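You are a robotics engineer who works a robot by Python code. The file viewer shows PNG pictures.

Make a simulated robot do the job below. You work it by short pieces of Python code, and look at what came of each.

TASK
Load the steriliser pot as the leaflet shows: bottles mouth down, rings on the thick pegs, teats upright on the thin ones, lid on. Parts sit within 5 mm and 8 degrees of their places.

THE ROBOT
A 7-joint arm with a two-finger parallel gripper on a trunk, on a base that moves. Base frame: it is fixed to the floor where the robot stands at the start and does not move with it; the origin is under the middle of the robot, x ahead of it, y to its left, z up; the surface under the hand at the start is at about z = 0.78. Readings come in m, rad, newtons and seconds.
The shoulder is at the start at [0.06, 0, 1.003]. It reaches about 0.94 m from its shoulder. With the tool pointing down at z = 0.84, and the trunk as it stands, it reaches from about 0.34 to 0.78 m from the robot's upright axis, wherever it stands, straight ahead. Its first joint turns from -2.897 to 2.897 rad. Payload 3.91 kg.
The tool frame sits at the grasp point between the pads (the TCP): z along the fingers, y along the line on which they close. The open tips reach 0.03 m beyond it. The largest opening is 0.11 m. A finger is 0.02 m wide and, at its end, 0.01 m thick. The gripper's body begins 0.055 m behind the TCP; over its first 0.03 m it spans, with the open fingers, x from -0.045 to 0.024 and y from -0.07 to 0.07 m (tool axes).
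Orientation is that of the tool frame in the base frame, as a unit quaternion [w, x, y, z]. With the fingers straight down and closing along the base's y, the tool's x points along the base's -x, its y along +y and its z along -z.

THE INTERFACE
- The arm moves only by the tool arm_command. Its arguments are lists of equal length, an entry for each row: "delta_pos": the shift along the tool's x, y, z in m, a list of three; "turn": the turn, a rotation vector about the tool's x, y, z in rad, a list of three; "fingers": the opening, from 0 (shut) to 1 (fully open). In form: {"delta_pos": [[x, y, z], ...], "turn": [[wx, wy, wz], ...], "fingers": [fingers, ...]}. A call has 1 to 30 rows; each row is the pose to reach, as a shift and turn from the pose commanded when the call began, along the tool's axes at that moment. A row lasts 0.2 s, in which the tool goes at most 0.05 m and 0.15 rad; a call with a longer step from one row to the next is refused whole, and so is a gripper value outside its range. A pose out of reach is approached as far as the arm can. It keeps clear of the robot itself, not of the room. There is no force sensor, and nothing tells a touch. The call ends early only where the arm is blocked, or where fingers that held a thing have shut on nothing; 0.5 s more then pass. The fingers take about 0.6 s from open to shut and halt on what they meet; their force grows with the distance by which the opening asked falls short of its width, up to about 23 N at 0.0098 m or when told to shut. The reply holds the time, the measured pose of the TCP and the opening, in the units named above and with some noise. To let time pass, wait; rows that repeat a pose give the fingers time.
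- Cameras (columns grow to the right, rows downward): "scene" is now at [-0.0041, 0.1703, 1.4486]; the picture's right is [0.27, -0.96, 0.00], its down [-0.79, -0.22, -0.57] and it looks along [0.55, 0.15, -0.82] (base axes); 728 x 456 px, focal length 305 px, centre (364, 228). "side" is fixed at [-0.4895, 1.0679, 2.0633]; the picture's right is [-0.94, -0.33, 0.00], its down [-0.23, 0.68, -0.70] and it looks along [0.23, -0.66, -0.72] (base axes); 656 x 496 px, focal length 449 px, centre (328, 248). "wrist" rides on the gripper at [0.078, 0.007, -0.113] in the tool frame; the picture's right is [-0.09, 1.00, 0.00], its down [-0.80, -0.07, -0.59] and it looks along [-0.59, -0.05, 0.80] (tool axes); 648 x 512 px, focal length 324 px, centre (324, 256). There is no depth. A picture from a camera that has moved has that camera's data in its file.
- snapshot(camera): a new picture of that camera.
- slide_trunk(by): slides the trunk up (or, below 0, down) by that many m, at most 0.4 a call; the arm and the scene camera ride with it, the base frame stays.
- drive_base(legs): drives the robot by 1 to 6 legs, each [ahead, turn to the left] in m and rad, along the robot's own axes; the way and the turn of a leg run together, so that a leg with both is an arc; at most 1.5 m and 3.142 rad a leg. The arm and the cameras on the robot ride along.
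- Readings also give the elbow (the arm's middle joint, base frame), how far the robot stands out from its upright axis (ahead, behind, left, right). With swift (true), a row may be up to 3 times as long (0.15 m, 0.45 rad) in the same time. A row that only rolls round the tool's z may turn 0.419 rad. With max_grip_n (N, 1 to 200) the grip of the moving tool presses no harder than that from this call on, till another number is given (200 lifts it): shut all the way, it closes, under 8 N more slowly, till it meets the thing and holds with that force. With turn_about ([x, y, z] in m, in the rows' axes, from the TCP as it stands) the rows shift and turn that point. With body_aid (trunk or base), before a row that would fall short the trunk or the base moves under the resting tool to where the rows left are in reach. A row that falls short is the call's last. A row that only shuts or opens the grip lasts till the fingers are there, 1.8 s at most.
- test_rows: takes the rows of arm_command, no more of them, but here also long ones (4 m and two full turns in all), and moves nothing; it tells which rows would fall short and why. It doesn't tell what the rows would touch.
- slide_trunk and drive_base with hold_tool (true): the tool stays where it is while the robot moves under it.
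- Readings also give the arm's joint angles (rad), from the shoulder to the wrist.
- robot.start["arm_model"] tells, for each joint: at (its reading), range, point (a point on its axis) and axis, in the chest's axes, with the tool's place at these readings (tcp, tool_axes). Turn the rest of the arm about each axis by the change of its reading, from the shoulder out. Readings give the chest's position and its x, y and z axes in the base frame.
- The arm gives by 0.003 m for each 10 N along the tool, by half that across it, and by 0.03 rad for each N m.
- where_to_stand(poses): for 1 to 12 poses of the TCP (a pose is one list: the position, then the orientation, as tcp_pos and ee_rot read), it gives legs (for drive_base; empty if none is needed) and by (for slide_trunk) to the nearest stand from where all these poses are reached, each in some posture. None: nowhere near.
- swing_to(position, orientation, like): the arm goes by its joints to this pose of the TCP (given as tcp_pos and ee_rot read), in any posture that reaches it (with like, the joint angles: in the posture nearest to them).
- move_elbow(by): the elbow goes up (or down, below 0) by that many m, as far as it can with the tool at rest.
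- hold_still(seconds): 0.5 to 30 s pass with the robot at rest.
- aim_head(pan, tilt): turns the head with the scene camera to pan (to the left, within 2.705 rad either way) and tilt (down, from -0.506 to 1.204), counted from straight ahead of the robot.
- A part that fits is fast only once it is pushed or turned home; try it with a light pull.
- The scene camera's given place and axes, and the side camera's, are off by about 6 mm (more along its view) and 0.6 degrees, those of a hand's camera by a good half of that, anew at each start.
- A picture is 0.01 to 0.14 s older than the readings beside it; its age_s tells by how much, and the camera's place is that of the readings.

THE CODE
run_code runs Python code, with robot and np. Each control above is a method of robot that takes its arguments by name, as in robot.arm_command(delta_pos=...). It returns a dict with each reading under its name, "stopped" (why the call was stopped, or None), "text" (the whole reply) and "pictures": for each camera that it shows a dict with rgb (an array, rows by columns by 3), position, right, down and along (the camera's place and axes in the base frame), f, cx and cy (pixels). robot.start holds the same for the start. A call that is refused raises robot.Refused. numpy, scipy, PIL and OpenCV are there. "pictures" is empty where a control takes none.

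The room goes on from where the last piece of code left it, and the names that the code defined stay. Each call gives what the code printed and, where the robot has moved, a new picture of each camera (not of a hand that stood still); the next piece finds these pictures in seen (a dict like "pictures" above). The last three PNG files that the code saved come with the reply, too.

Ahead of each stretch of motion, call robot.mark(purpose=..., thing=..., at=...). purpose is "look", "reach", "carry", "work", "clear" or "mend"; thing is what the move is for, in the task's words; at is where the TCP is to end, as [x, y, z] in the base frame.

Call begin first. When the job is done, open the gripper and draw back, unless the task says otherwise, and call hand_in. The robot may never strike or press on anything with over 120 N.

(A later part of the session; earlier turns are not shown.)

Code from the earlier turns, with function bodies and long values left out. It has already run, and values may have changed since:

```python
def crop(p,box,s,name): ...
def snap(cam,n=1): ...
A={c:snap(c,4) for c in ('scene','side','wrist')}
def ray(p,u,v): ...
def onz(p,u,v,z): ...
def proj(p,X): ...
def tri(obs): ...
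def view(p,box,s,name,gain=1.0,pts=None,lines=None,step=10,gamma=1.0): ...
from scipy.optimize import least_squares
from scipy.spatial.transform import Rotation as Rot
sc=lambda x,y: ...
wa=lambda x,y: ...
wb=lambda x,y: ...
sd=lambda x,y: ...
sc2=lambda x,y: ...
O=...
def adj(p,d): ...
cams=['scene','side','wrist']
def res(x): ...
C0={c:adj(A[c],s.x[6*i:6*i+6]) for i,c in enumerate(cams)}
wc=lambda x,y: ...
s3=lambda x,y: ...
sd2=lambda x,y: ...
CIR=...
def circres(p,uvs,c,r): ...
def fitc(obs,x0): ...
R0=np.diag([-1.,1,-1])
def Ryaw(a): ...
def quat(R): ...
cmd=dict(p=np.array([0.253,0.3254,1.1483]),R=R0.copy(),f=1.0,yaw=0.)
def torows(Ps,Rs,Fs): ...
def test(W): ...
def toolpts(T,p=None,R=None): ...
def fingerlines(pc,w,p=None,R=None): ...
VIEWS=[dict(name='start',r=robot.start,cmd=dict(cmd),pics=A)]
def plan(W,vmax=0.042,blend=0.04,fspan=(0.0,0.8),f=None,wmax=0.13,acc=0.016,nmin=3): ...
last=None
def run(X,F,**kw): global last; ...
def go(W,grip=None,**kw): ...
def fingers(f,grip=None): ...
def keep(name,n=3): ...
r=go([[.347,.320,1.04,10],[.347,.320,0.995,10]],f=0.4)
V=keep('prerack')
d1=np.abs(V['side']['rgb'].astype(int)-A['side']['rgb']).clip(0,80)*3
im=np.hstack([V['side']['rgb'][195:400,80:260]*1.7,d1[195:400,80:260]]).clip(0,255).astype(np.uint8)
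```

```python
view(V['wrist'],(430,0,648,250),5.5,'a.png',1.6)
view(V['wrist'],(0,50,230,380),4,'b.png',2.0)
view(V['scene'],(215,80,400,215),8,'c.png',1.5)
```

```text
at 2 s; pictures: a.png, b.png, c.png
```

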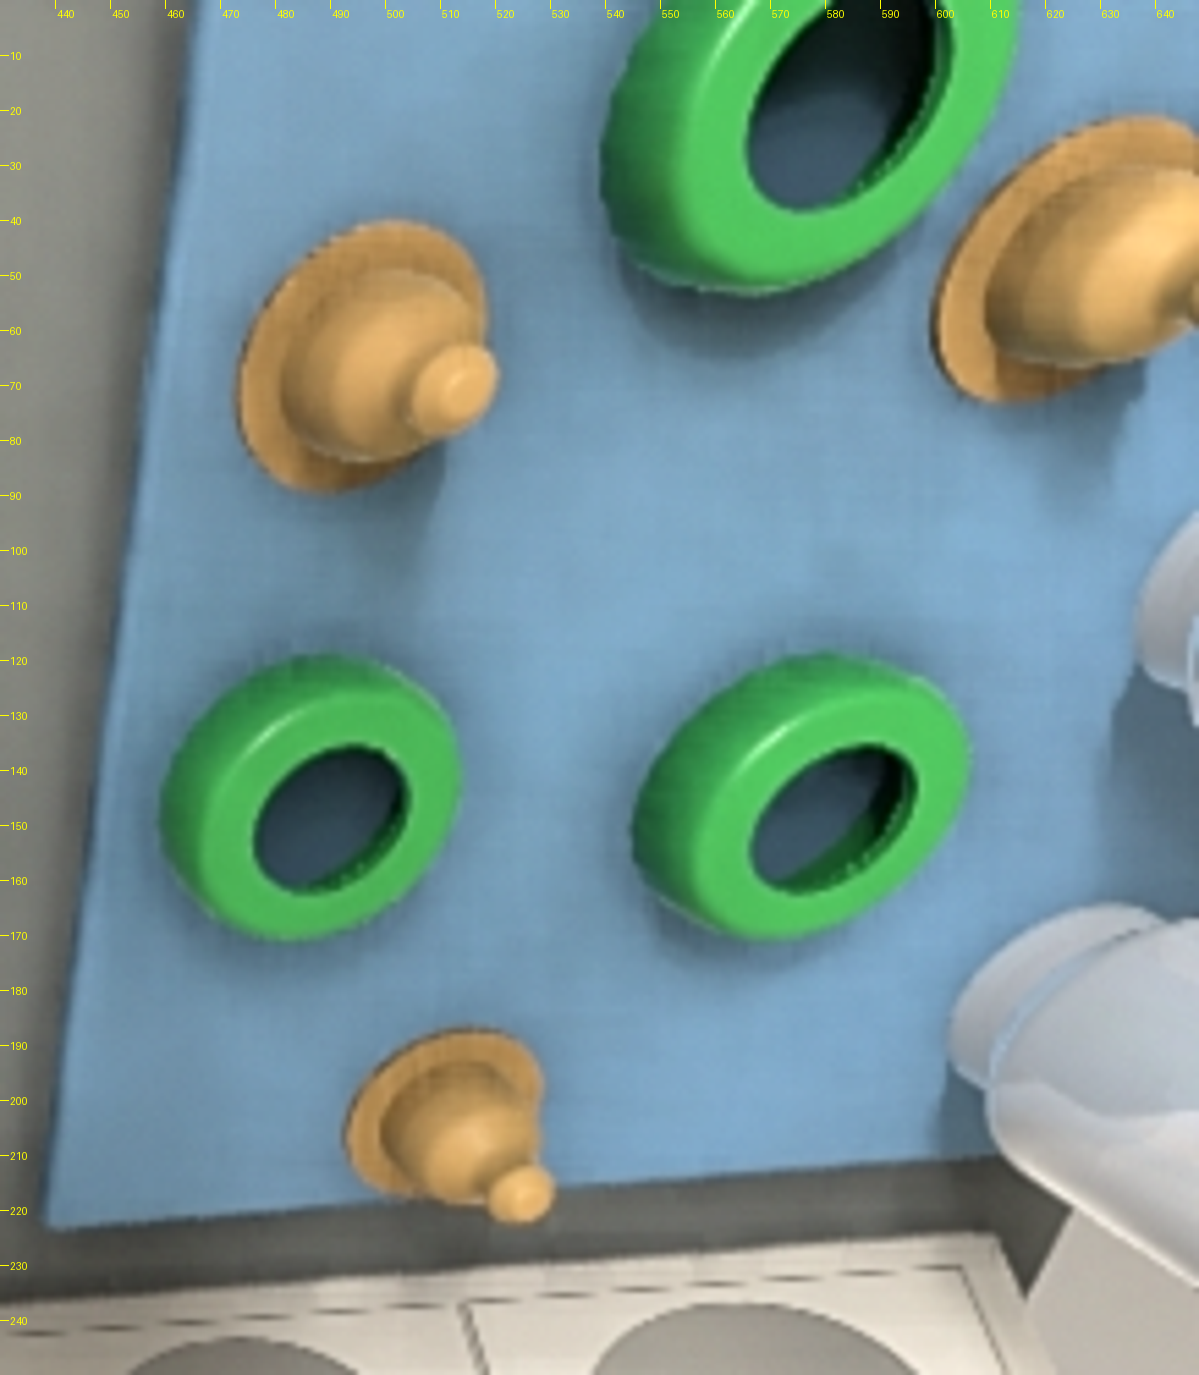

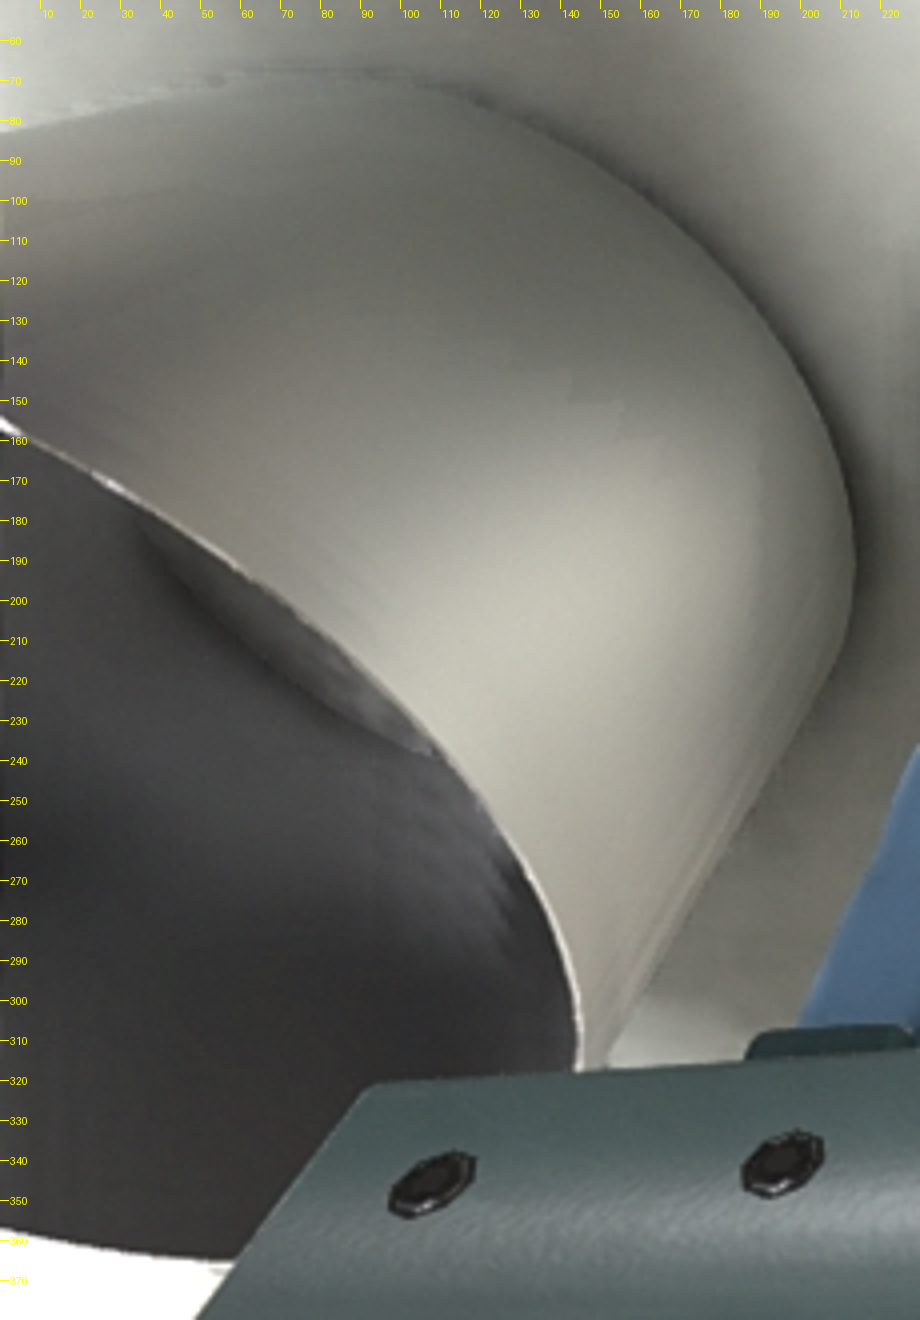

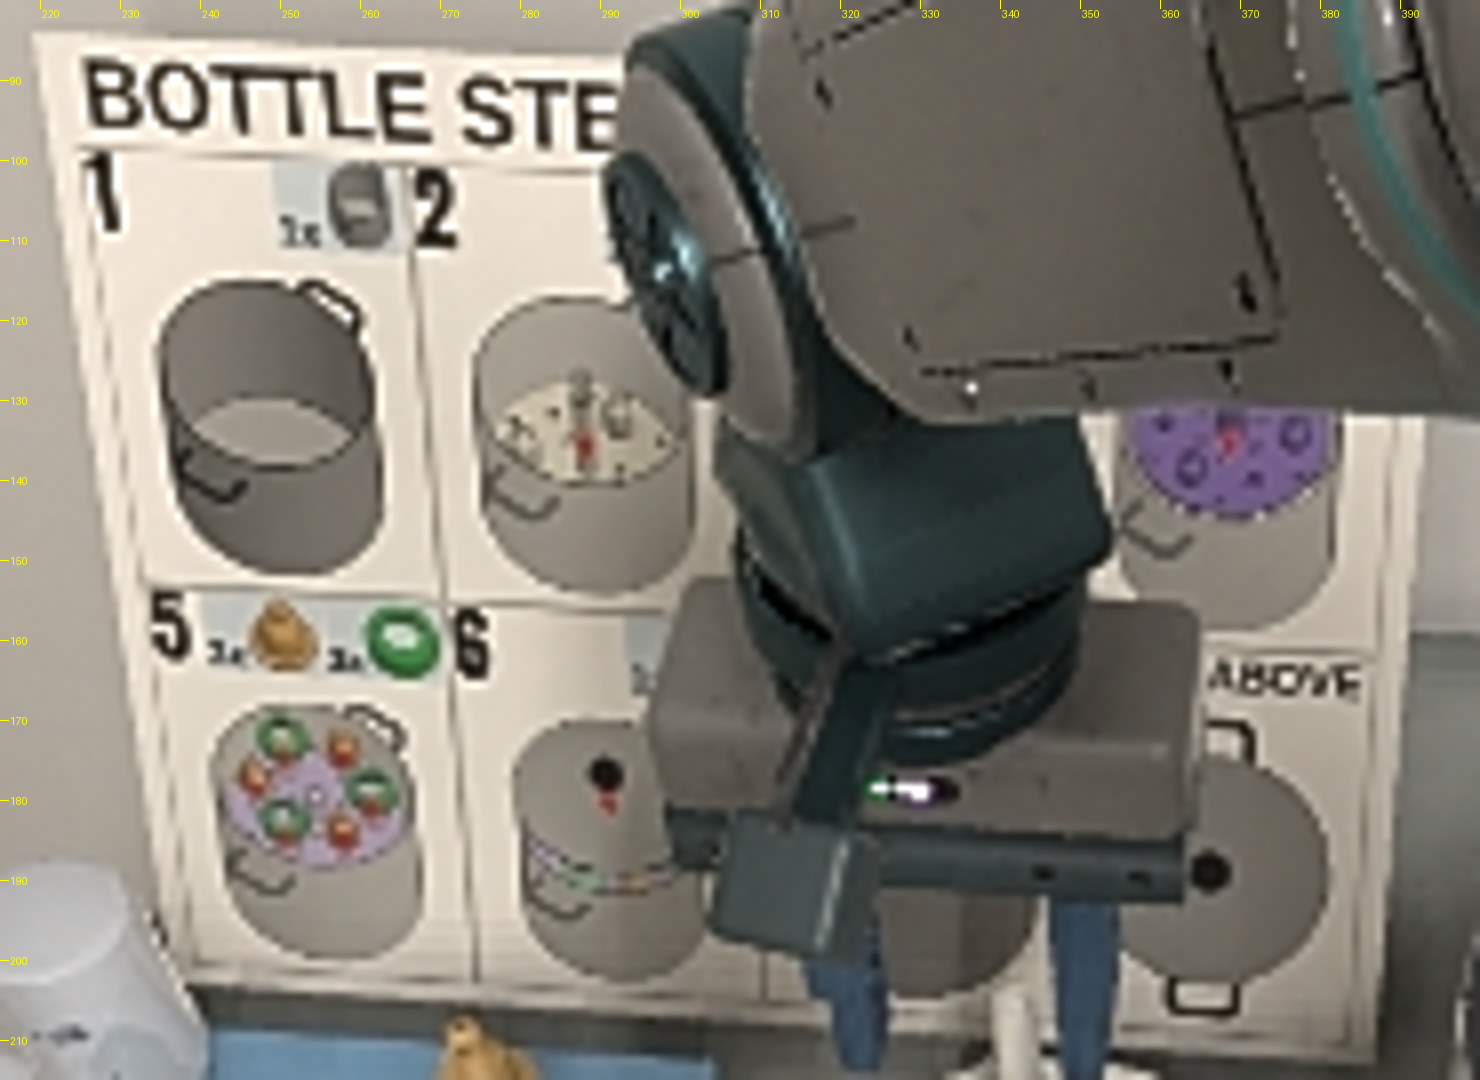

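```python
PAR={};PRI={};OBS=[]
def par(k,v,sig=None):
    if k not in PAR:
        PAR[k]=np.array(v,float).ravel()
        PRI[k]=(PAR[k].copy(),np.broadcast_to(np.array(sig if sig is not None else .05,float),PAR[k].shape))
par('scene',[0]*6,[.005,.005,.008,.008,.008,.008]);par('side',[0]*6,[.005,.005,.008,.008,.008,.008]);par('wrist',[0]*6,[.003,.003,.004,.005,.005,.005])
for c in cams: par(c+'_in',[0,0],[.004,.003])
def cam(vi,c,P=None):
    P=PAR if P is None else P
    p=VIEWS[vi]['pics'][c];d=P[c];M=np.stack([p['right'],p['down'],p['along']],1)
    U,_,Vt=np.linalg.svd(M);M=U@Vt
    pos=p['position']+M@d[:3];M=M@Rot.from_rotvec(d[3:]).as_matrix()
    k='n%d'%(vi%len(VIEWS))
    if c=='wrist' and k in P:
        pos=pos+P[k][:3];M=Rot.from_rotvec(P[k][3:]).as_matrix()@M
    return dict(p,position=pos,right=M[:,0],down=M[:,1],along=M[:,2],f=p['f']*(1+P[c+'_in'][0]),k1=P[c+'_in'][1])
def proj(p,X):
    d=np.asarray(X)-p['position'];z=d@p['along'];x=(d@p['right'])/z;y=(d@p['down'])/z
    g=1+p.get('k1',0)*(x*x+y*y)
    return np.stack([p['cx']+p['f']*x*g,p['cy']+p['f']*y*g],-1)
def rays(p,uv):
    uv=np.atleast_2d(uv);xd=(uv[:,0]-p['cx'])/p['f'];yd=(uv[:,1]-p['cy'])/p['f'];x,y=xd,yd
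    for i in range(4):
        g=1+p.get('k1',0)*(x*x+y*y);x=xd/g;y=yd/g
    d=p['along']+x[:,None]*p['right']+y[:,None]*p['down'];return d/np.linalg.norm(d,axis=1)[:,None]
def ray(p,u,v): return np.array(p['position']),rays(p,[u,v])[0]
def circres(p,uv,c,r):
    uv=np.atleast_2d(uv);D=rays(p,uv);X=p['position']+D*((c[2]-p['position'][2])/D[:,2])[:,None]
    d=X-c;d/=np.linalg.norm(d,axis=1)[:,None];Y=c+d*r;t=np.c_[-d[:,1],d[:,0],0*d[:,0]]
    a=proj(p,Y);b=proj(p,Y+t*1e-4)-a;n=np.c_[b[:,1],-b[:,0]];n/=np.linalg.norm(n,axis=1)[:,None]
    return ((uv-a)*n).sum(1)
def circle(c,r,n=72):
    a=np.linspace(0,2*np.pi,n+1);return np.array(c)+r*np.c_[np.cos(a),np.sin(a),0*a]
# tool pose from the reported wrist camera (finer than the rounded quaternion)
p0=A['wrist'];M0=np.stack([p0['right'],p0['down'],p0['along']],1);CT_R=R0.T@M0;CT_p=R0.T@(p0['position']-np.array(robot.start['tcp_pos']))
def tool(vi,P=None):
    P=PAR if P is None else P
    p=VIEWS[vi]['pics']['wrist'];M=np.stack([p['right'],p['down'],p['along']],1);pos=p['position'];k='n%d'%(vi%len(VIEWS))
    if k in P: pos=pos+P[k][:3];M=Rot.from_rotvec(P[k][3:]).as_matrix()@M
    R=M@np.linalg.inv(CT_R);return pos-R@CT_p,R
def pol(r,a,z=0): return np.array([r*np.cos(np.radians(a)),r*np.sin(np.radians(a)),z])
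par('rackgeo',[.03,.06,.075,.055,.035,.145,.089],.01)
HOLES={'h4':(0,180),'h7':(0,60),'h11':(0,-60),'h2':(1,180),'h6':(1,60),'h10':(1,-60),'h1':(2,150),'h8':(2,30),'h9':(2,-90),'h3':(2,210),'h5':(2,90),'h12':(2,-30)}
def racklocal(k,P):
    g=P['rackgeo']
    if k in HOLES: return pol(g[HOLES[k][0]],HOLES[k][1])
    if k=='tip': return np.array([0,0,g[5]])
    return pol(g[3],{'peg1':120,'peg2':240,'peg3':0}[k],g[4])
def posed(s,L):
    R=Rot.from_euler('z',s[3]).as_matrix()
    if len(s)>4: R=Rot.from_rotvec([s[4],s[5],0]).as_matrix()@R
    return s[:3]+np.asarray(L)@R.T
def rackpt(st,k,P=None):
    P=PAR if P is None else P
    return posed(P[st],racklocal(k,P))
def add_pt(vi,c,fn,uv,sg,name=''): OBS.append((name,vi,c,lambda C,P:(proj(C,fn(P))-uv).ravel(),sg))
def add_circ(vi,c,fn,uv,sg,name=''):
    uv=np.array(uv);OBS.append((name,vi,c,lambda C,P:circres(C,uv,*fn(P)),sg))
def add_con(fn,sg,name=''): OBS.append((name,None,None,lambda C,P:np.atleast_1d(fn(P)),sg))
def blob(p,uv,rad):
    g=p['rgb'].astype(float).mean(2);u,v=uv
    for it in range(3):
        x0,y0=int(u-rad-1),int(v-rad-1);n=int(2*rad+4);w=g[y0:y0+n,x0:x0+n]
        yy,xx=np.mgrid[y0:y0+n,x0:x0+n]+.5;m=(xx-u)**2+(yy-v)**2<=rad**2
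        hi=np.percentile(w[m],80);lo=w[m].min();k=np.clip((hi-w)/(hi-lo)-.2,0,.6)*m
        u=(k*xx).sum()/k.sum();v=(k*yy).sum()/k.sum()
    return np.array([u,v])
def solve(free=None,show=True):
    ks=[k for k in PAR if free is None or k in free];off=np.cumsum([0]+[len(PAR[k]) for k in ks])
    def un(x):
        P=dict(PAR);P.update({k:x[off[i]:off[i+1]] for i,k in enumerate(ks)});return P
    class Spy(dict):
        def __getitem__(s,k): s.used.add(k);return dict.__getitem__(s,k)
    deps=[]
    for name,vi,c,fn,sg in OBS:
        sp=Spy(PAR);sp.used=set();fn(cam(vi,c,sp) if c else None,sp);deps.append(sp.used)
    act=[i for i in range(len(OBS)) if deps[i]&set(ks)]
    def ev(P,idx):
        C={};out={}
        for i in idx:
            name,vi,c,fn,sg=OBS[i]
            if c and (vi,c) not in C: C[vi,c]=cam(vi,c,P)
            out[i]=fn(C.get((vi,c)),P)/sg
        return out
    m=np.concatenate([PRI[k][0] for k in ks]);sgs=np.concatenate([PRI[k][1] for k in ks])
    def f(x):
        o=ev(un(x),act);return np.concatenate([o[i] for i in act]+[(x-m)/sgs])
    def jac(x):
        o=ev(un(x),act);ro=dict(zip(act,np.cumsum([0]+[len(o[i]) for i in act])));n=sum(len(v) for v in o.values())
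        J=np.zeros((n+len(x),len(x)));J[n:]=np.diag(1/sgs)
        for a,k in enumerate(ks):
            idx=[i for i in act if k in deps[i]]
            for j in range(off[a],off[a+1]):
                y=x.copy();y[j]+=1e-6;o2=ev(un(y),idx)
                for i in idx: J[ro[i]:ro[i]+len(o[i]),j]=(o2[i]-o[i])/1e-6
        return J
    s=least_squares(f,np.concatenate([PAR[k] for k in ks]),jac=jac,loss='soft_l1',f_scale=1.5,x_scale='jac',max_nfev=25,ftol=1e-5)
    PAR.update(un(s.x));sd_=np.sqrt(np.diag(np.linalg.inv(s.jac.T@s.jac)))
    if show:
        print('cost',round(s.cost,1),len(s.fun))
        for i,k in enumerate(ks):
            if show is True or k in show: print(k,PAR[k].round(4),'+-',(sd_[off[i]:off[i+1]]*1e3).round(1))
        o=ev(PAR,act);print('bad:',[(OBS[i][:3],round(float(np.sqrt(np.mean(o[i]**2))),1)) for i in act if np.sqrt(np.mean(o[i]**2))>2])
np.set_printoptions(suppress=True,linewidth=160)
def newview(vi): par('n%d'%(vi%len(VIEWS)),[0]*6,[.0003]*3+[.001]*3)
newview(0);newview(1)
par('rack0',[.347,.32,.795,np.radians(31)],[.05,.05,.05,.3]);par('rack1',[.385,.32,.795,np.radians(31)],[.05,.05,.05,.3])
add_con(lambda P:P['rack0'][2]-P['rack1'][2],.0001)
rad={'scene':3,'side':2.3,'wrist':5}
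for k,o in O.items():
    for c,uv in o.items():
        if k in HOLES: add_pt(0,c,lambda P,k=k:rackpt('rack0',k,P),blob(A[c],uv,rad[c]),.2,k)
        elif k in('tip','peg1','peg2'): add_pt(0,c,lambda P,k=k:rackpt('rack0',k,P),np.array(uv),.5 if c=='wrist' else .8,k)
        else:
            par(k,tri([(C0[c2],*u) for c2,u in o.items()])[0]);add_pt(0,c,lambda P,k=k:P[k],np.array(uv),.5,k)
w1=lambda x,y:np.array((225+x/5.5,50+y/5.5));s1=lambda x,y:np.array((290+x/10,170+y/10));w2=lambda x,y:np.array((430+x/5.5,y/5.5));w3=lambda x,y:np.array((x/4,50+y/4))
for k,q in dict(h1=(597,160),h2=(397,305),h3=(178,371),h4=(477,475),h5=(954,452),h6=(874,662),h7=(712,644),h9=(188,788),h10=(371,868),h11=(456,754)).items():
    add_pt(1,'wrist',lambda P,k=k:rackpt('rack1',k,P),blob(V['wrist'],w1(*q),7.5),.2,k)
for k,q in dict(h1=(455,965),h2=(604,909),h3=(762,895),h4=(577,805),h5=(255,767),h6=(330,652),h7=(441,677),h8=(359,530),h9=(842,644),h10=(725,570),h11=(639,636),h12=(641,471)).items():
    add_pt(1,'scene',lambda P,k=k:rackpt('rack1',k,P),blob(V['scene'],s1(*q),3),.2,k)
for k,q in dict(peg1=(764,440),peg2=(209,693),peg3=(675,984),tip=(544,1098)).items(): add_pt(1,'wrist',lambda P,k=k:rackpt('rack1',k,P),w1(*q),.4,k)
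for k,q in dict(peg1=(372,748),peg2=(764,668),tip=(512,338)).items(): add_pt(1,'scene',lambda P,k=k:rackpt('rack1',k,P),s1(*q),.8,k)
for k,q in dict(R2=(332,819),R3=(833,819),T1=(456,390),T3=(522,1195),m1=(45,1229)).items(): add_pt(1,'wrist',lambda P,k=k:P[k],w2(*q),.6,k)
par('dot',[.53,.31,.85])
add_pt(0,'wrist',lambda P:P['dot'],blob(A['wrist'],(721/2.2,606/2.2),7),.2,'dot');add_pt(1,'wrist',lambda P:P['dot'],blob(V['wrist'],(299.5,298),9),.2,'dot')
add_pt(0,'scene',lambda P:P['dot'],blob(A['scene'],sc(1303,132),4.5),.2,'dot');add_pt(0,'side',lambda P:P['dot'],blob(A['side'],sd(314,477),4),.2,'dot')
par('rim',[.417,.115,.951,.095])
for c,u in CIR['rim'].items(): add_circ(0,c,lambda P:(P['rim'][:3],P['rim'][3]),u,.5,'rim')
add_circ(1,'wrist',lambda P:(P['rim'][:3],P['rim'][3]),[w3(*q) for q in [(5,425),(110,484),(225,558),(330,636),(430,735),(530,877),(570,975),(580,1045),(20,1234),(200,1263)]],.5,'rim')
par('tray',[.415,-.0885,.783,.0864])
for c,u in CIR['tray'].items(): add_circ(0,c,lambda P:(P['tray'][:3],P['tray'][3]),u,.6,'tray')
for c,u in CIR['plate'].items(): add_circ(0,c,lambda P:(P['rack0'][:3],P['rackgeo'][6]),u,.6,'plate')
add_circ(1,'wrist',lambda P:(P['rack1'][:3],P['rackgeo'][6]),[w1(*q) for q in [(50,550),(550,59),(1049,550),(450,1034)]],.4,'plate')
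for a,b in [('R1','R2'),('R2','R3'),('B1','B2'),('B2','B3'),('T1','T2'),('T2','T3'),('m1','m2'),('m2','m3'),('tc','tc2')]: add_con(lambda P,a=a,b=b:P[a][2]-P[b][2],.0003,a+b)
add_con(lambda P:P['m1'][2]-P['tc'][2]-.002,.0015,'mat');add_con(lambda P:P['tray'][2]-P['tc'][2]-.003,.0015,'trayz')
par('fing',[.0095,.03,0],[.0007,.0007,.0005])
def fpt(vi,sx,sy,P):
    p,R=tool(vi,P);g=P['fing'];return p+R@np.array([sx*g[0],sy*(VIEWS[vi]['r']['width']/2+g[2]),g[1]])
for vi,c,sx,sy,uv in [(0,'wrist',1,-1,wc(923,336)),(0,'wrist',-1,-1,wc(982,495)),(0,'wrist',1,1,wb(232,941)),(0,'wrist',-1,1,(432.3,222.7)),(1,'wrist',1,-1,w1(257,836)),(1,'wrist',-1,-1,w1(293,1012)),(1,'wrist',1,1,w1(778,793)),(0,'scene',-1,1,(195+609/8,90+738/8)),(0,'scene',1,1,(195+568/8,90+810/8)),(1,'scene',1,1,s1(348,442)),(1,'scene',1,-1,s1(579,460))]:
    add_pt(vi,c,lambda P,a=(vi,sx,sy):fpt(*a,P),np.array(uv),.8,'fing')
import time;t=time.time();solve();print(time.time()-t)
```

```text
cost 46.0 466
scene [ 0.0057 -0.0025  0.0008 -0.0023 -0.0036  0.0009] +- [1.7 1.4 3.2 2.1 2.4 2.3]
side [ 0.0019  0.004  -0.0103 -0.0028 -0.0034  0.0001] +- [4.1 4.4 7.4 2.4 2.6 2.9]
wrist [ 0.0004 -0.0024  0.0004 -0.0046 -0.0034 -0.002 ] +- [0.3 0.5 1.4 1.8 1.9 2.1]
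scene_in [ 0.0027 -0.0007] +- [4.  2.9]
side_in [-0.0034 -0.0006] +- [4.2 3. ]
wrist_in [-0.0011  0.0004] +- [2.8 2. ]
rackgeo [0.0302 0.0604 0.0765 0.0553 0.0409 0.1467 0.0901] +- [0.2 0.3 0.3 0.3 0.6 0.9 0.4]
n0 [-0.      0.     -0.0002 -0.0008  0.0001  0.0009] +- [0.3 0.3 0.3 1.  0.8 1. ]
n1 [ 0.     -0.      0.0002  0.0006 -0.0002 -0.001 ] +- [0.3 0.3 0.3 0.9 0.8 1.1]
rack0 [0.3508 0.3189 0.7893 0.5339] +- [0.9 0.4 1.8 2.8]
rack1 [0.3877 0.3251 0.7893 0.5149] +- [0.9 0.5 1.8 2.8]
m1 [0.4471 0.4614 0.7831] +- [1.5 1.  2.3]
m2 [0.2311 0.421  0.7831] +- [1.  0.9 2.3]
m3 [0.1913 0.6365 0.7832] +- [1.3 1.7 2.3]
R1 [0.2523 0.5082 0.8031] +- [1. 1. 2.]
R2 [0.3535 0.477  0.8031] +- [1.  0.9 1.9]
R3 [0.3458 0.561  0.8031] +- [1.1 1.2 1.9]
B1 [0.2301 0.6095 0.8798] +- [1.1 1.4 1.9]
B2 [0.3036 0.623  0.8797] +- [1.2 1.4 1.9]
B3 [0.378  0.6367 0.8796] +- [1.4 1.6 1.9]
T1 [0.2891 0.4616 0.8191] +- [0.9 0.9 2. ]
T2 [0.2667 0.5624 0.8191] +- [1.1 1.3 2. ]
T3 [0.4125 0.5304 0.8191] +- [1.3 1.2 2. ]
hub [ 0.4136 -0.0886  0.8141] +- [2.2 2.6 3.2]
tc [ 0.3245 -0.1943  0.7789] +- [2.2 2.7 2.7]
tc2 [ 0.7942 -0.1063  0.7789] +- [3.8 2.9 2.8]
dot [0.5286 0.309  0.8378] +- [1.7 0.7 2.1]
rim [0.4203 0.1119 0.9476 0.0958] +- [1.2 1.  1.6 0.4]
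tray [ 0.4171 -0.0911  0.7804  0.0868] +- [2.  2.2 2.8 0.7]
fing [0.0094 0.0299 0.0009] +- [0.2 0.7 0.3]
bad: []
1.1729629039764404
at 2 s; pictures: none, as the robot has not moved
```

```python
def zon(p,uv,xy):
    o,d=ray(p,*uv);t=((np.array(xy)-o[:2])@d[:2])/(d[:2]@d[:2]);X=o+t*d
    e=X[:2]-xy
    return round(X[2],4),round(float((d[0]*e[1]-d[1]*e[0])/np.linalg.norm(d[:2])),4)
W1=cam(1,'wrist');xy=PAR['rack1'][:2]
for q in [(547,913),(485,913),(610,910),(495,1060),(597,1060),(544,1098),(521,1098),(567,1098),(502,640),(597,640)]: print(q,zon(W1,w1(*q),xy))
pg=rackpt('rack1','peg1')[:2]
for q in [(667,380),(838,400),(724,445),(804,435)]: print(q,zon(W1,w1(*q),pg))
S0=cam(0,'scene');W0=cam(0,'wrist');D0=cam(0,'side')
a=tri([(S0,*s3(447,858)),(W0,*wc(671,280)),(D0,*sd2(675,703))]);b=tri([(S0,*s3(705,876)),(W0,*wc(460,338))])
print(a,b);m=(a[0]+b[0])/2-PAR['rim'][:3];print(np.degrees(np.arctan2(-m[1],-m[0])))
m=PAR['tc2']-PAR['tc'];print(np.degrees(np.arctan2(m[1],m[0])))
print(fitc([(W1,[w3(*q) for q in [(480,100),(650,195),(770,325),(835,450),(856,560),(845,630)]]),(W0,[wc(*q) for q in [(900,78),(1050,130),(1160,230),(1217,380)]]),(D0,[sd2(*q) for q in [(450,975),(540,990),(650,968),(730,910)]])],[.42,.11,.78,.096]))
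print(fitc([(S0,[s3(*q) for q in [(240,590),(320,555),(430,540),(560,565),(660,625),(740,700),(775,750)]]),(W0,[wc(*q) for q in [(650,375),(680,430),(725,480),(960,588),(1050,585)]]),(W1,[w3(*q) for q in [(140,535),(220,630),(320,700),(420,752)]])],[.42,.11,.78,.094]))
```

```text
(547, 913) (np.float64(0.8926), 0.0002)
(485, 913) (np.float64(0.8938), -0.0082)
(610, 910) (np.float64(0.8927), 0.0088)
(495, 1060) (np.float64(0.9286), -0.0059)
(597, 1060) (np.float64(0.9284), 0.0064)
(544, 1098) (np.float64(0.9359), 0.0001)
(521, 1098) (np.float64(0.936), -0.0026)
(567, 1098) (np.float64(0.9359), 0.0027)
(502, 640) (np.float64(0.7955), -0.0083)
(597, 640) (np.float64(0.7952), 0.0088)
(667, 380) (np.float64(0.7835), -0.0124)
(838, 400) (np.float64(0.8315), 0.0119)
(724, 445) (np.float64(0.826), -0.0058)
(804, 435) (np.float64(0.8364), 0.0056)
(array([0.32360806, 0.12179551, 0.91643373]), [array([0. , 0.4]), array([-0. , -0.3]), array([-0.3, -0.1])]) (array([0.33329683, 0.06711702, 0.91895947]), [array([-0. ,  0.1]), array([-0. ,  0.2])])
10.727083395171183
10.615165782105851
(array([0.42178306, 0.10849014, 0.77572558, 0.09827357]), np.float64(0.3153328999782011))
(array([0.4202415 , 0.11115597, 0.78169411, 0.09509969]), np.float64(0.4404984613964921))
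at 2 s; pictures: none, as the robot has not moved
```

```python
x,y=PAR['rack1'][:2]
robot.mark(purpose='reach',thing='white bottle rack',at=[x,y,0.928])
go([[x,y,.975,10],[x,y,.928,10]],f=0.28,blend=.03,fspan=(0.3,1.0))
V=keep('atrack');vi=len(VIEWS)-1;newview(vi)
Wc=cam(vi,'wrist')
view(V['wrist'],(150,0,500,330),3.5,'a.png',1.3,pts=[proj(Wc,rackpt('rack1',k)) for k in list(HOLES)+['peg1','peg2','peg3','tip']],lines=[proj(Wc,circle(PAR['rack1'][:3],.0901)),proj(Wc,circle([x,y,.893],.0085))])
```

```text
5 rows t 3.2 tcp [0.3875, 0.3242, 0.9276] err mm [-0.2 -0.9 -0.4] rot err deg [0.09 0.24 0.21] w 0.0322 chest [0.0, 0.0015, 1.0024]
at 3 s; pictures: scene, wrist, side, a.png
```

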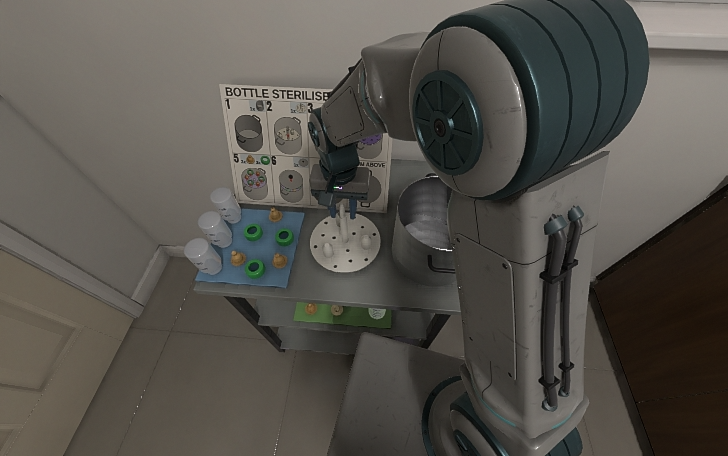

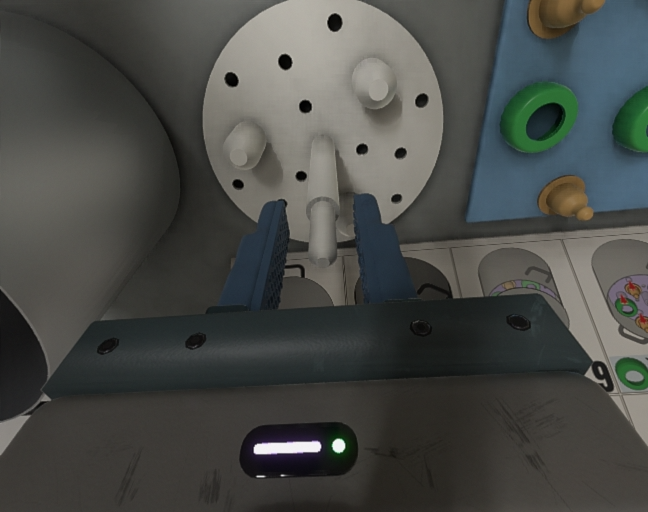

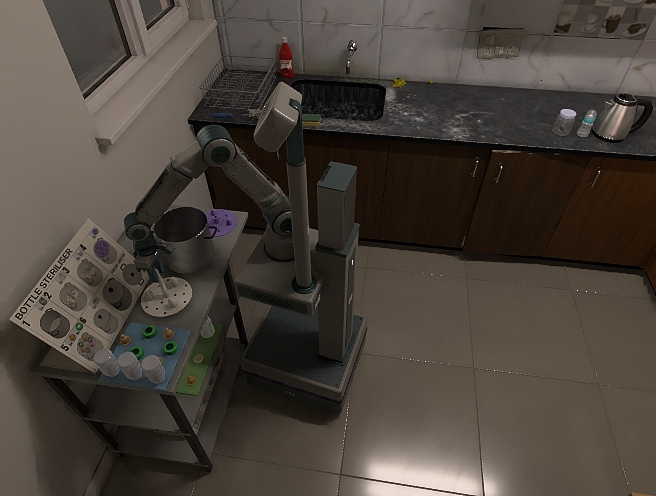

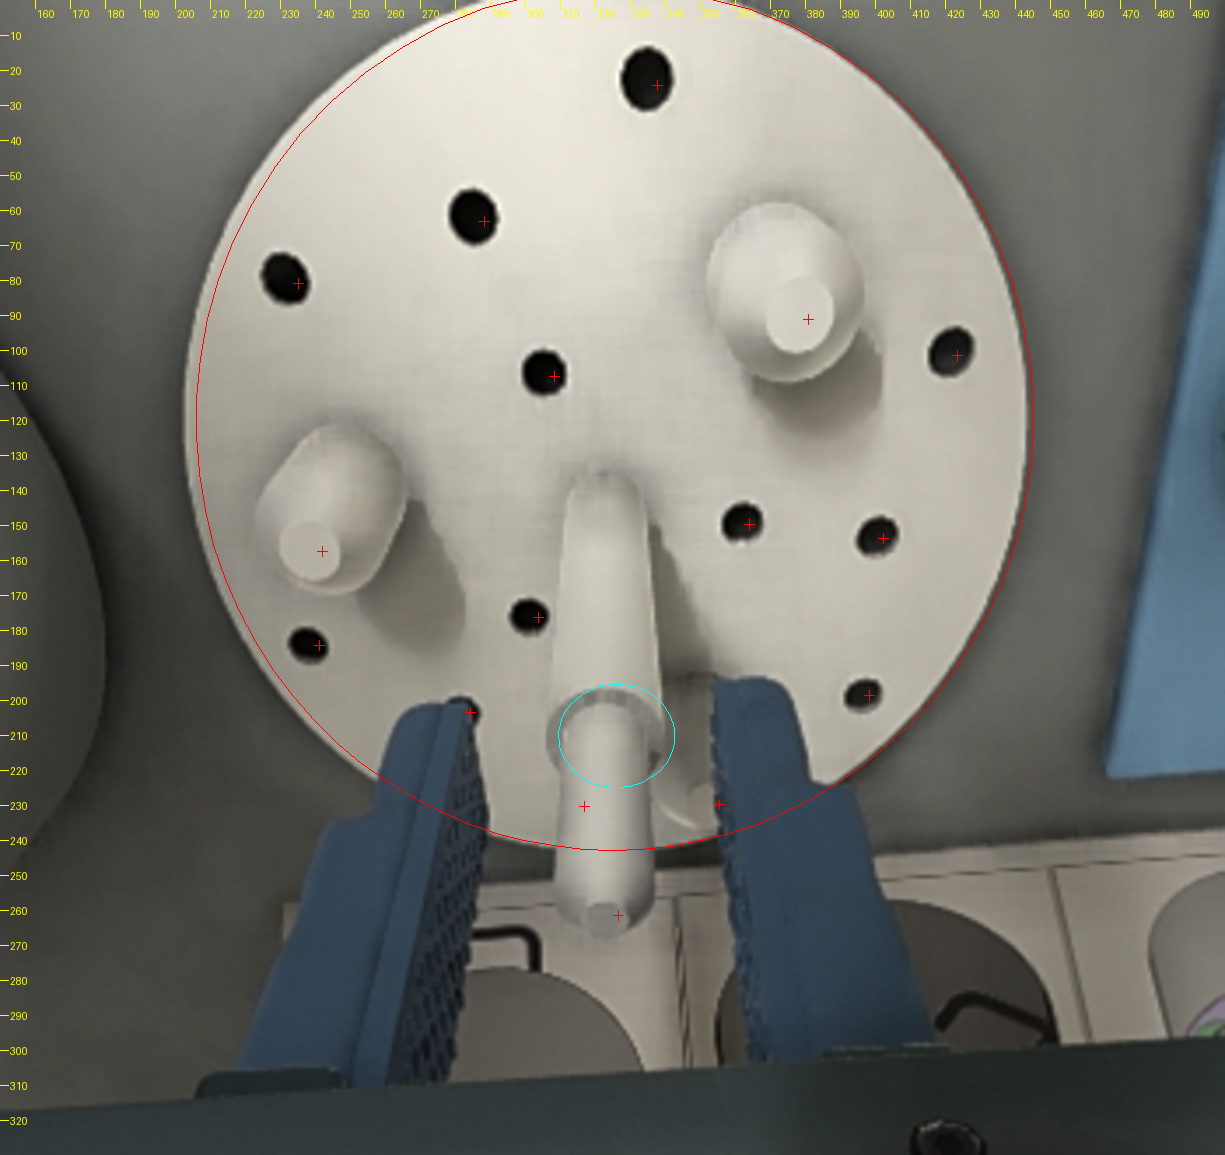

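```python
def newview(vi):
    vi=vi%len(VIEWS);k='n%d'%vi;par(k,[0]*6);PRI[k]=(np.zeros(6),np.array([.0007]*3+[.003]*3))
    c=VIEWS[vi]['cmd']
    add_con(lambda P:tool(vi,P)[0]-c['p'],.0008,'cmdp%d'%vi)
    add_con(lambda P:Rot.from_matrix(tool(vi,P)[1]@c['R'].T).as_rotvec(),.004,'cmdr%d'%vi)
for i in range(3): newview(i)
for k in ['h1','h2','h3','h4','h5','h6','h7','h8','h9','h11']:
    add_pt(2,'wrist',lambda P,k=k:rackpt('rack1',k,P),blob(V['wrist'],proj(Wc,rackpt('rack1',k))-[2.5,.5],11 if k in('h1','h2','h3') else 8),.2,k)
w4=lambda x,y:np.array((150+x/3.5,y/3.5))
for k,q in dict(peg1=(799,315),peg2=(310,551),tip=(604,919)).items(): add_pt(2,'wrist',lambda P,k=k:rackpt('rack1',k,P),w4(*q),.4,k)
add_pt(2,'wrist',lambda P:P['m1'],w4(1105,778),.6,'m1')
solve(show=['wrist','n0','n1','n2','rack1','rim','rackgeo','tc'])
def keep(name,n=3):
    v=dict(name=name,r=last,cmd=dict(cmd),pics={c:snap(c,n) for c in ('scene','side','wrist')});VIEWS.append(v);newview(-1);print('view',len(VIEWS)-1,name);return len(VIEWS)-1
fingers(0)
px,py=PAR['rim'][:2]
if 0.007<last['width']<0.014:
    robot.mark(purpose='carry',thing='white bottle rack',at=[px,py,0.931])
    go([[x,y,1.145,10],[px,py,1.145,-8.8],[px,py,1.112,-8.8]],blend=[.045,.03],vmax=.036,acc=.012)
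    vi=keep('rack over pot')
```

```text
cost 51.7 518
wrist [ 0.0004 -0.0024  0.0006 -0.0046 -0.0033 -0.0021] +- [0.4 0.6 1.4 2.1 2.1 2.2]
rackgeo [0.03   0.06   0.076  0.0549 0.0407 0.1454 0.0894] +- [0.1 0.2 0.3 0.2 0.5 0.7 0.4]
n0 [ 0.      0.0001 -0.0003 -0.0015 -0.001   0.0002] +- [0.5 0.5 0.5 1.6 1.6 1.6]
n1 [-0.0003 -0.0001  0.0016  0.001  -0.0003 -0.0026] +- [0.4 0.5 0.4 1.6 1.6 1.7]
rack1 [0.3867 0.3249 0.7929 0.5137] +- [0.9 0.5 1.7 2.9]
tc [ 0.3236 -0.1907  0.7826] +- [2.2 2.5 2.6]
rim [0.4187 0.1132 0.9501 0.0951] +- [1.2 1.  1.5 0.4]
n2 [ 0.      0.0015 -0.0002  0.002  -0.0011 -0.0016] +- [0.4 0.6 0.5 1.7 1.8 1.8]
bad: []
1 rows t 3.8 tcp [0.3873, 0.3244, 0.9277] err mm [-0.4 -0.7 -0.3] rot err deg [0.09 0.24 0.21] w 0.0112 chest [-0.0001, 0.0015, 1.0024]
16 rows t 7.3 tcp [0.4204, 0.1116, 1.1127] err mm [ 1.7 -1.6  0.7] rot err deg [ 0.11 -0.12  0.08] w 0.0112 chest [0.0, 0.0015, 1.0024]
view 3 rack over pot
at 7 s; pictures: scene, wrist, side
```

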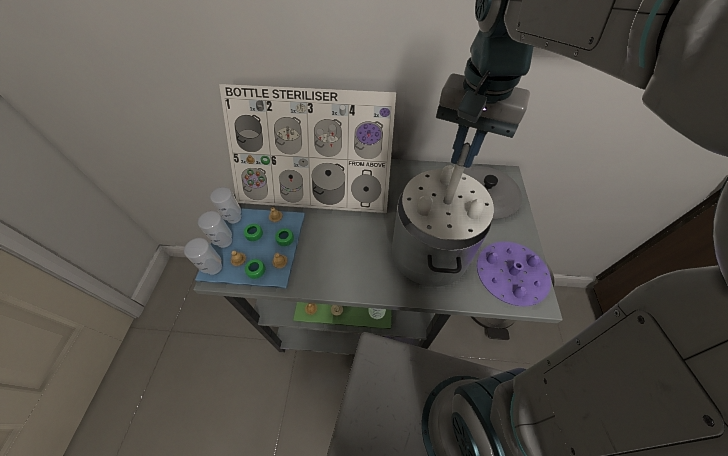

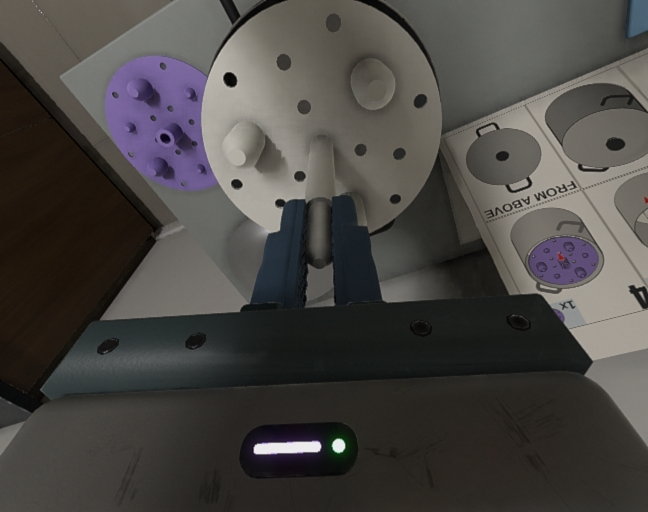

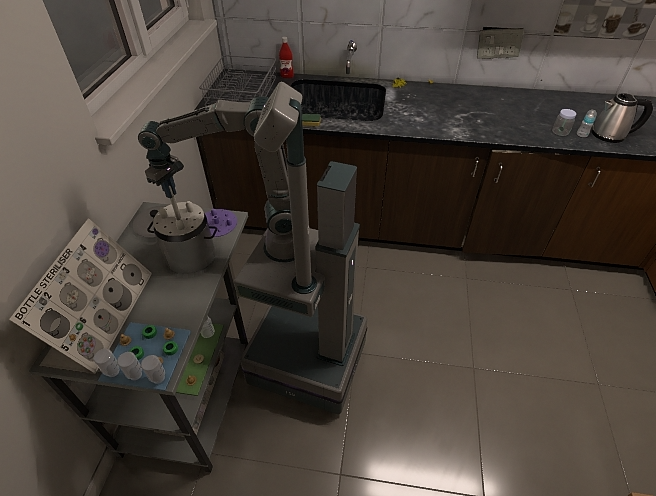

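```python
V=VIEWS[3]['pics'];par('rack3',[px,py,.977,np.radians(10.7),0,0],[.02,.02,.02,.2,.02,.02])
def autoholes(vi,c,st,keys,sg=.2,rr=None):
    C=cam(vi,c);out=[]
    for k in keys:
        X=rackpt(st,k);uv=proj(C,X);r=np.linalg.norm(proj(C,circle(X,.0045,8))-uv,axis=1).max()+1.6
        b=blob(C,uv,r if rr is None else rr);out.append(b);add_pt(vi,c,lambda P,k=k:rackpt(st,k,P),b,sg,k)
    return out
a=autoholes(3,'wrist','rack3',['h1','h2','h3','h4','h5','h6','h7','h8','h9','h11'])
solve(free=['rack3'])
Sc=cam(3,'scene');Wc=cam(3,'wrist')
view(V['scene'],(385,120,510,280),8,'a.png',1.5,pts=[proj(Sc,rackpt('rack3',k)) for k in HOLES],lines=[proj(Sc,circle(PAR['rim'][:3],PAR['rim'][3]))])
view(V['wrist'],(180,0,460,250),5,'b.png',1.5,pts=a,lines=[proj(Wc,circle(PAR['rim'][:3],PAR['rim'][3]))])
view(V['wrist'],(50,40,230,210),7,'c.png',1.5,pts=[proj(Wc,PAR['hub']),proj(Wc,PAR['tc'])],lines=[proj(Wc,circle(PAR['tray'][:3],PAR['tray'][3]))])
```

```text
cost 1.8 26
rack3 [ 0.4186  0.1113  0.9771  0.1815 -0.0007 -0.0056] +- [0.1 0.1 0.2 0.9 3.7 4.8]
bad: []
at 7 s; pictures: a.png, b.png, c.png
```

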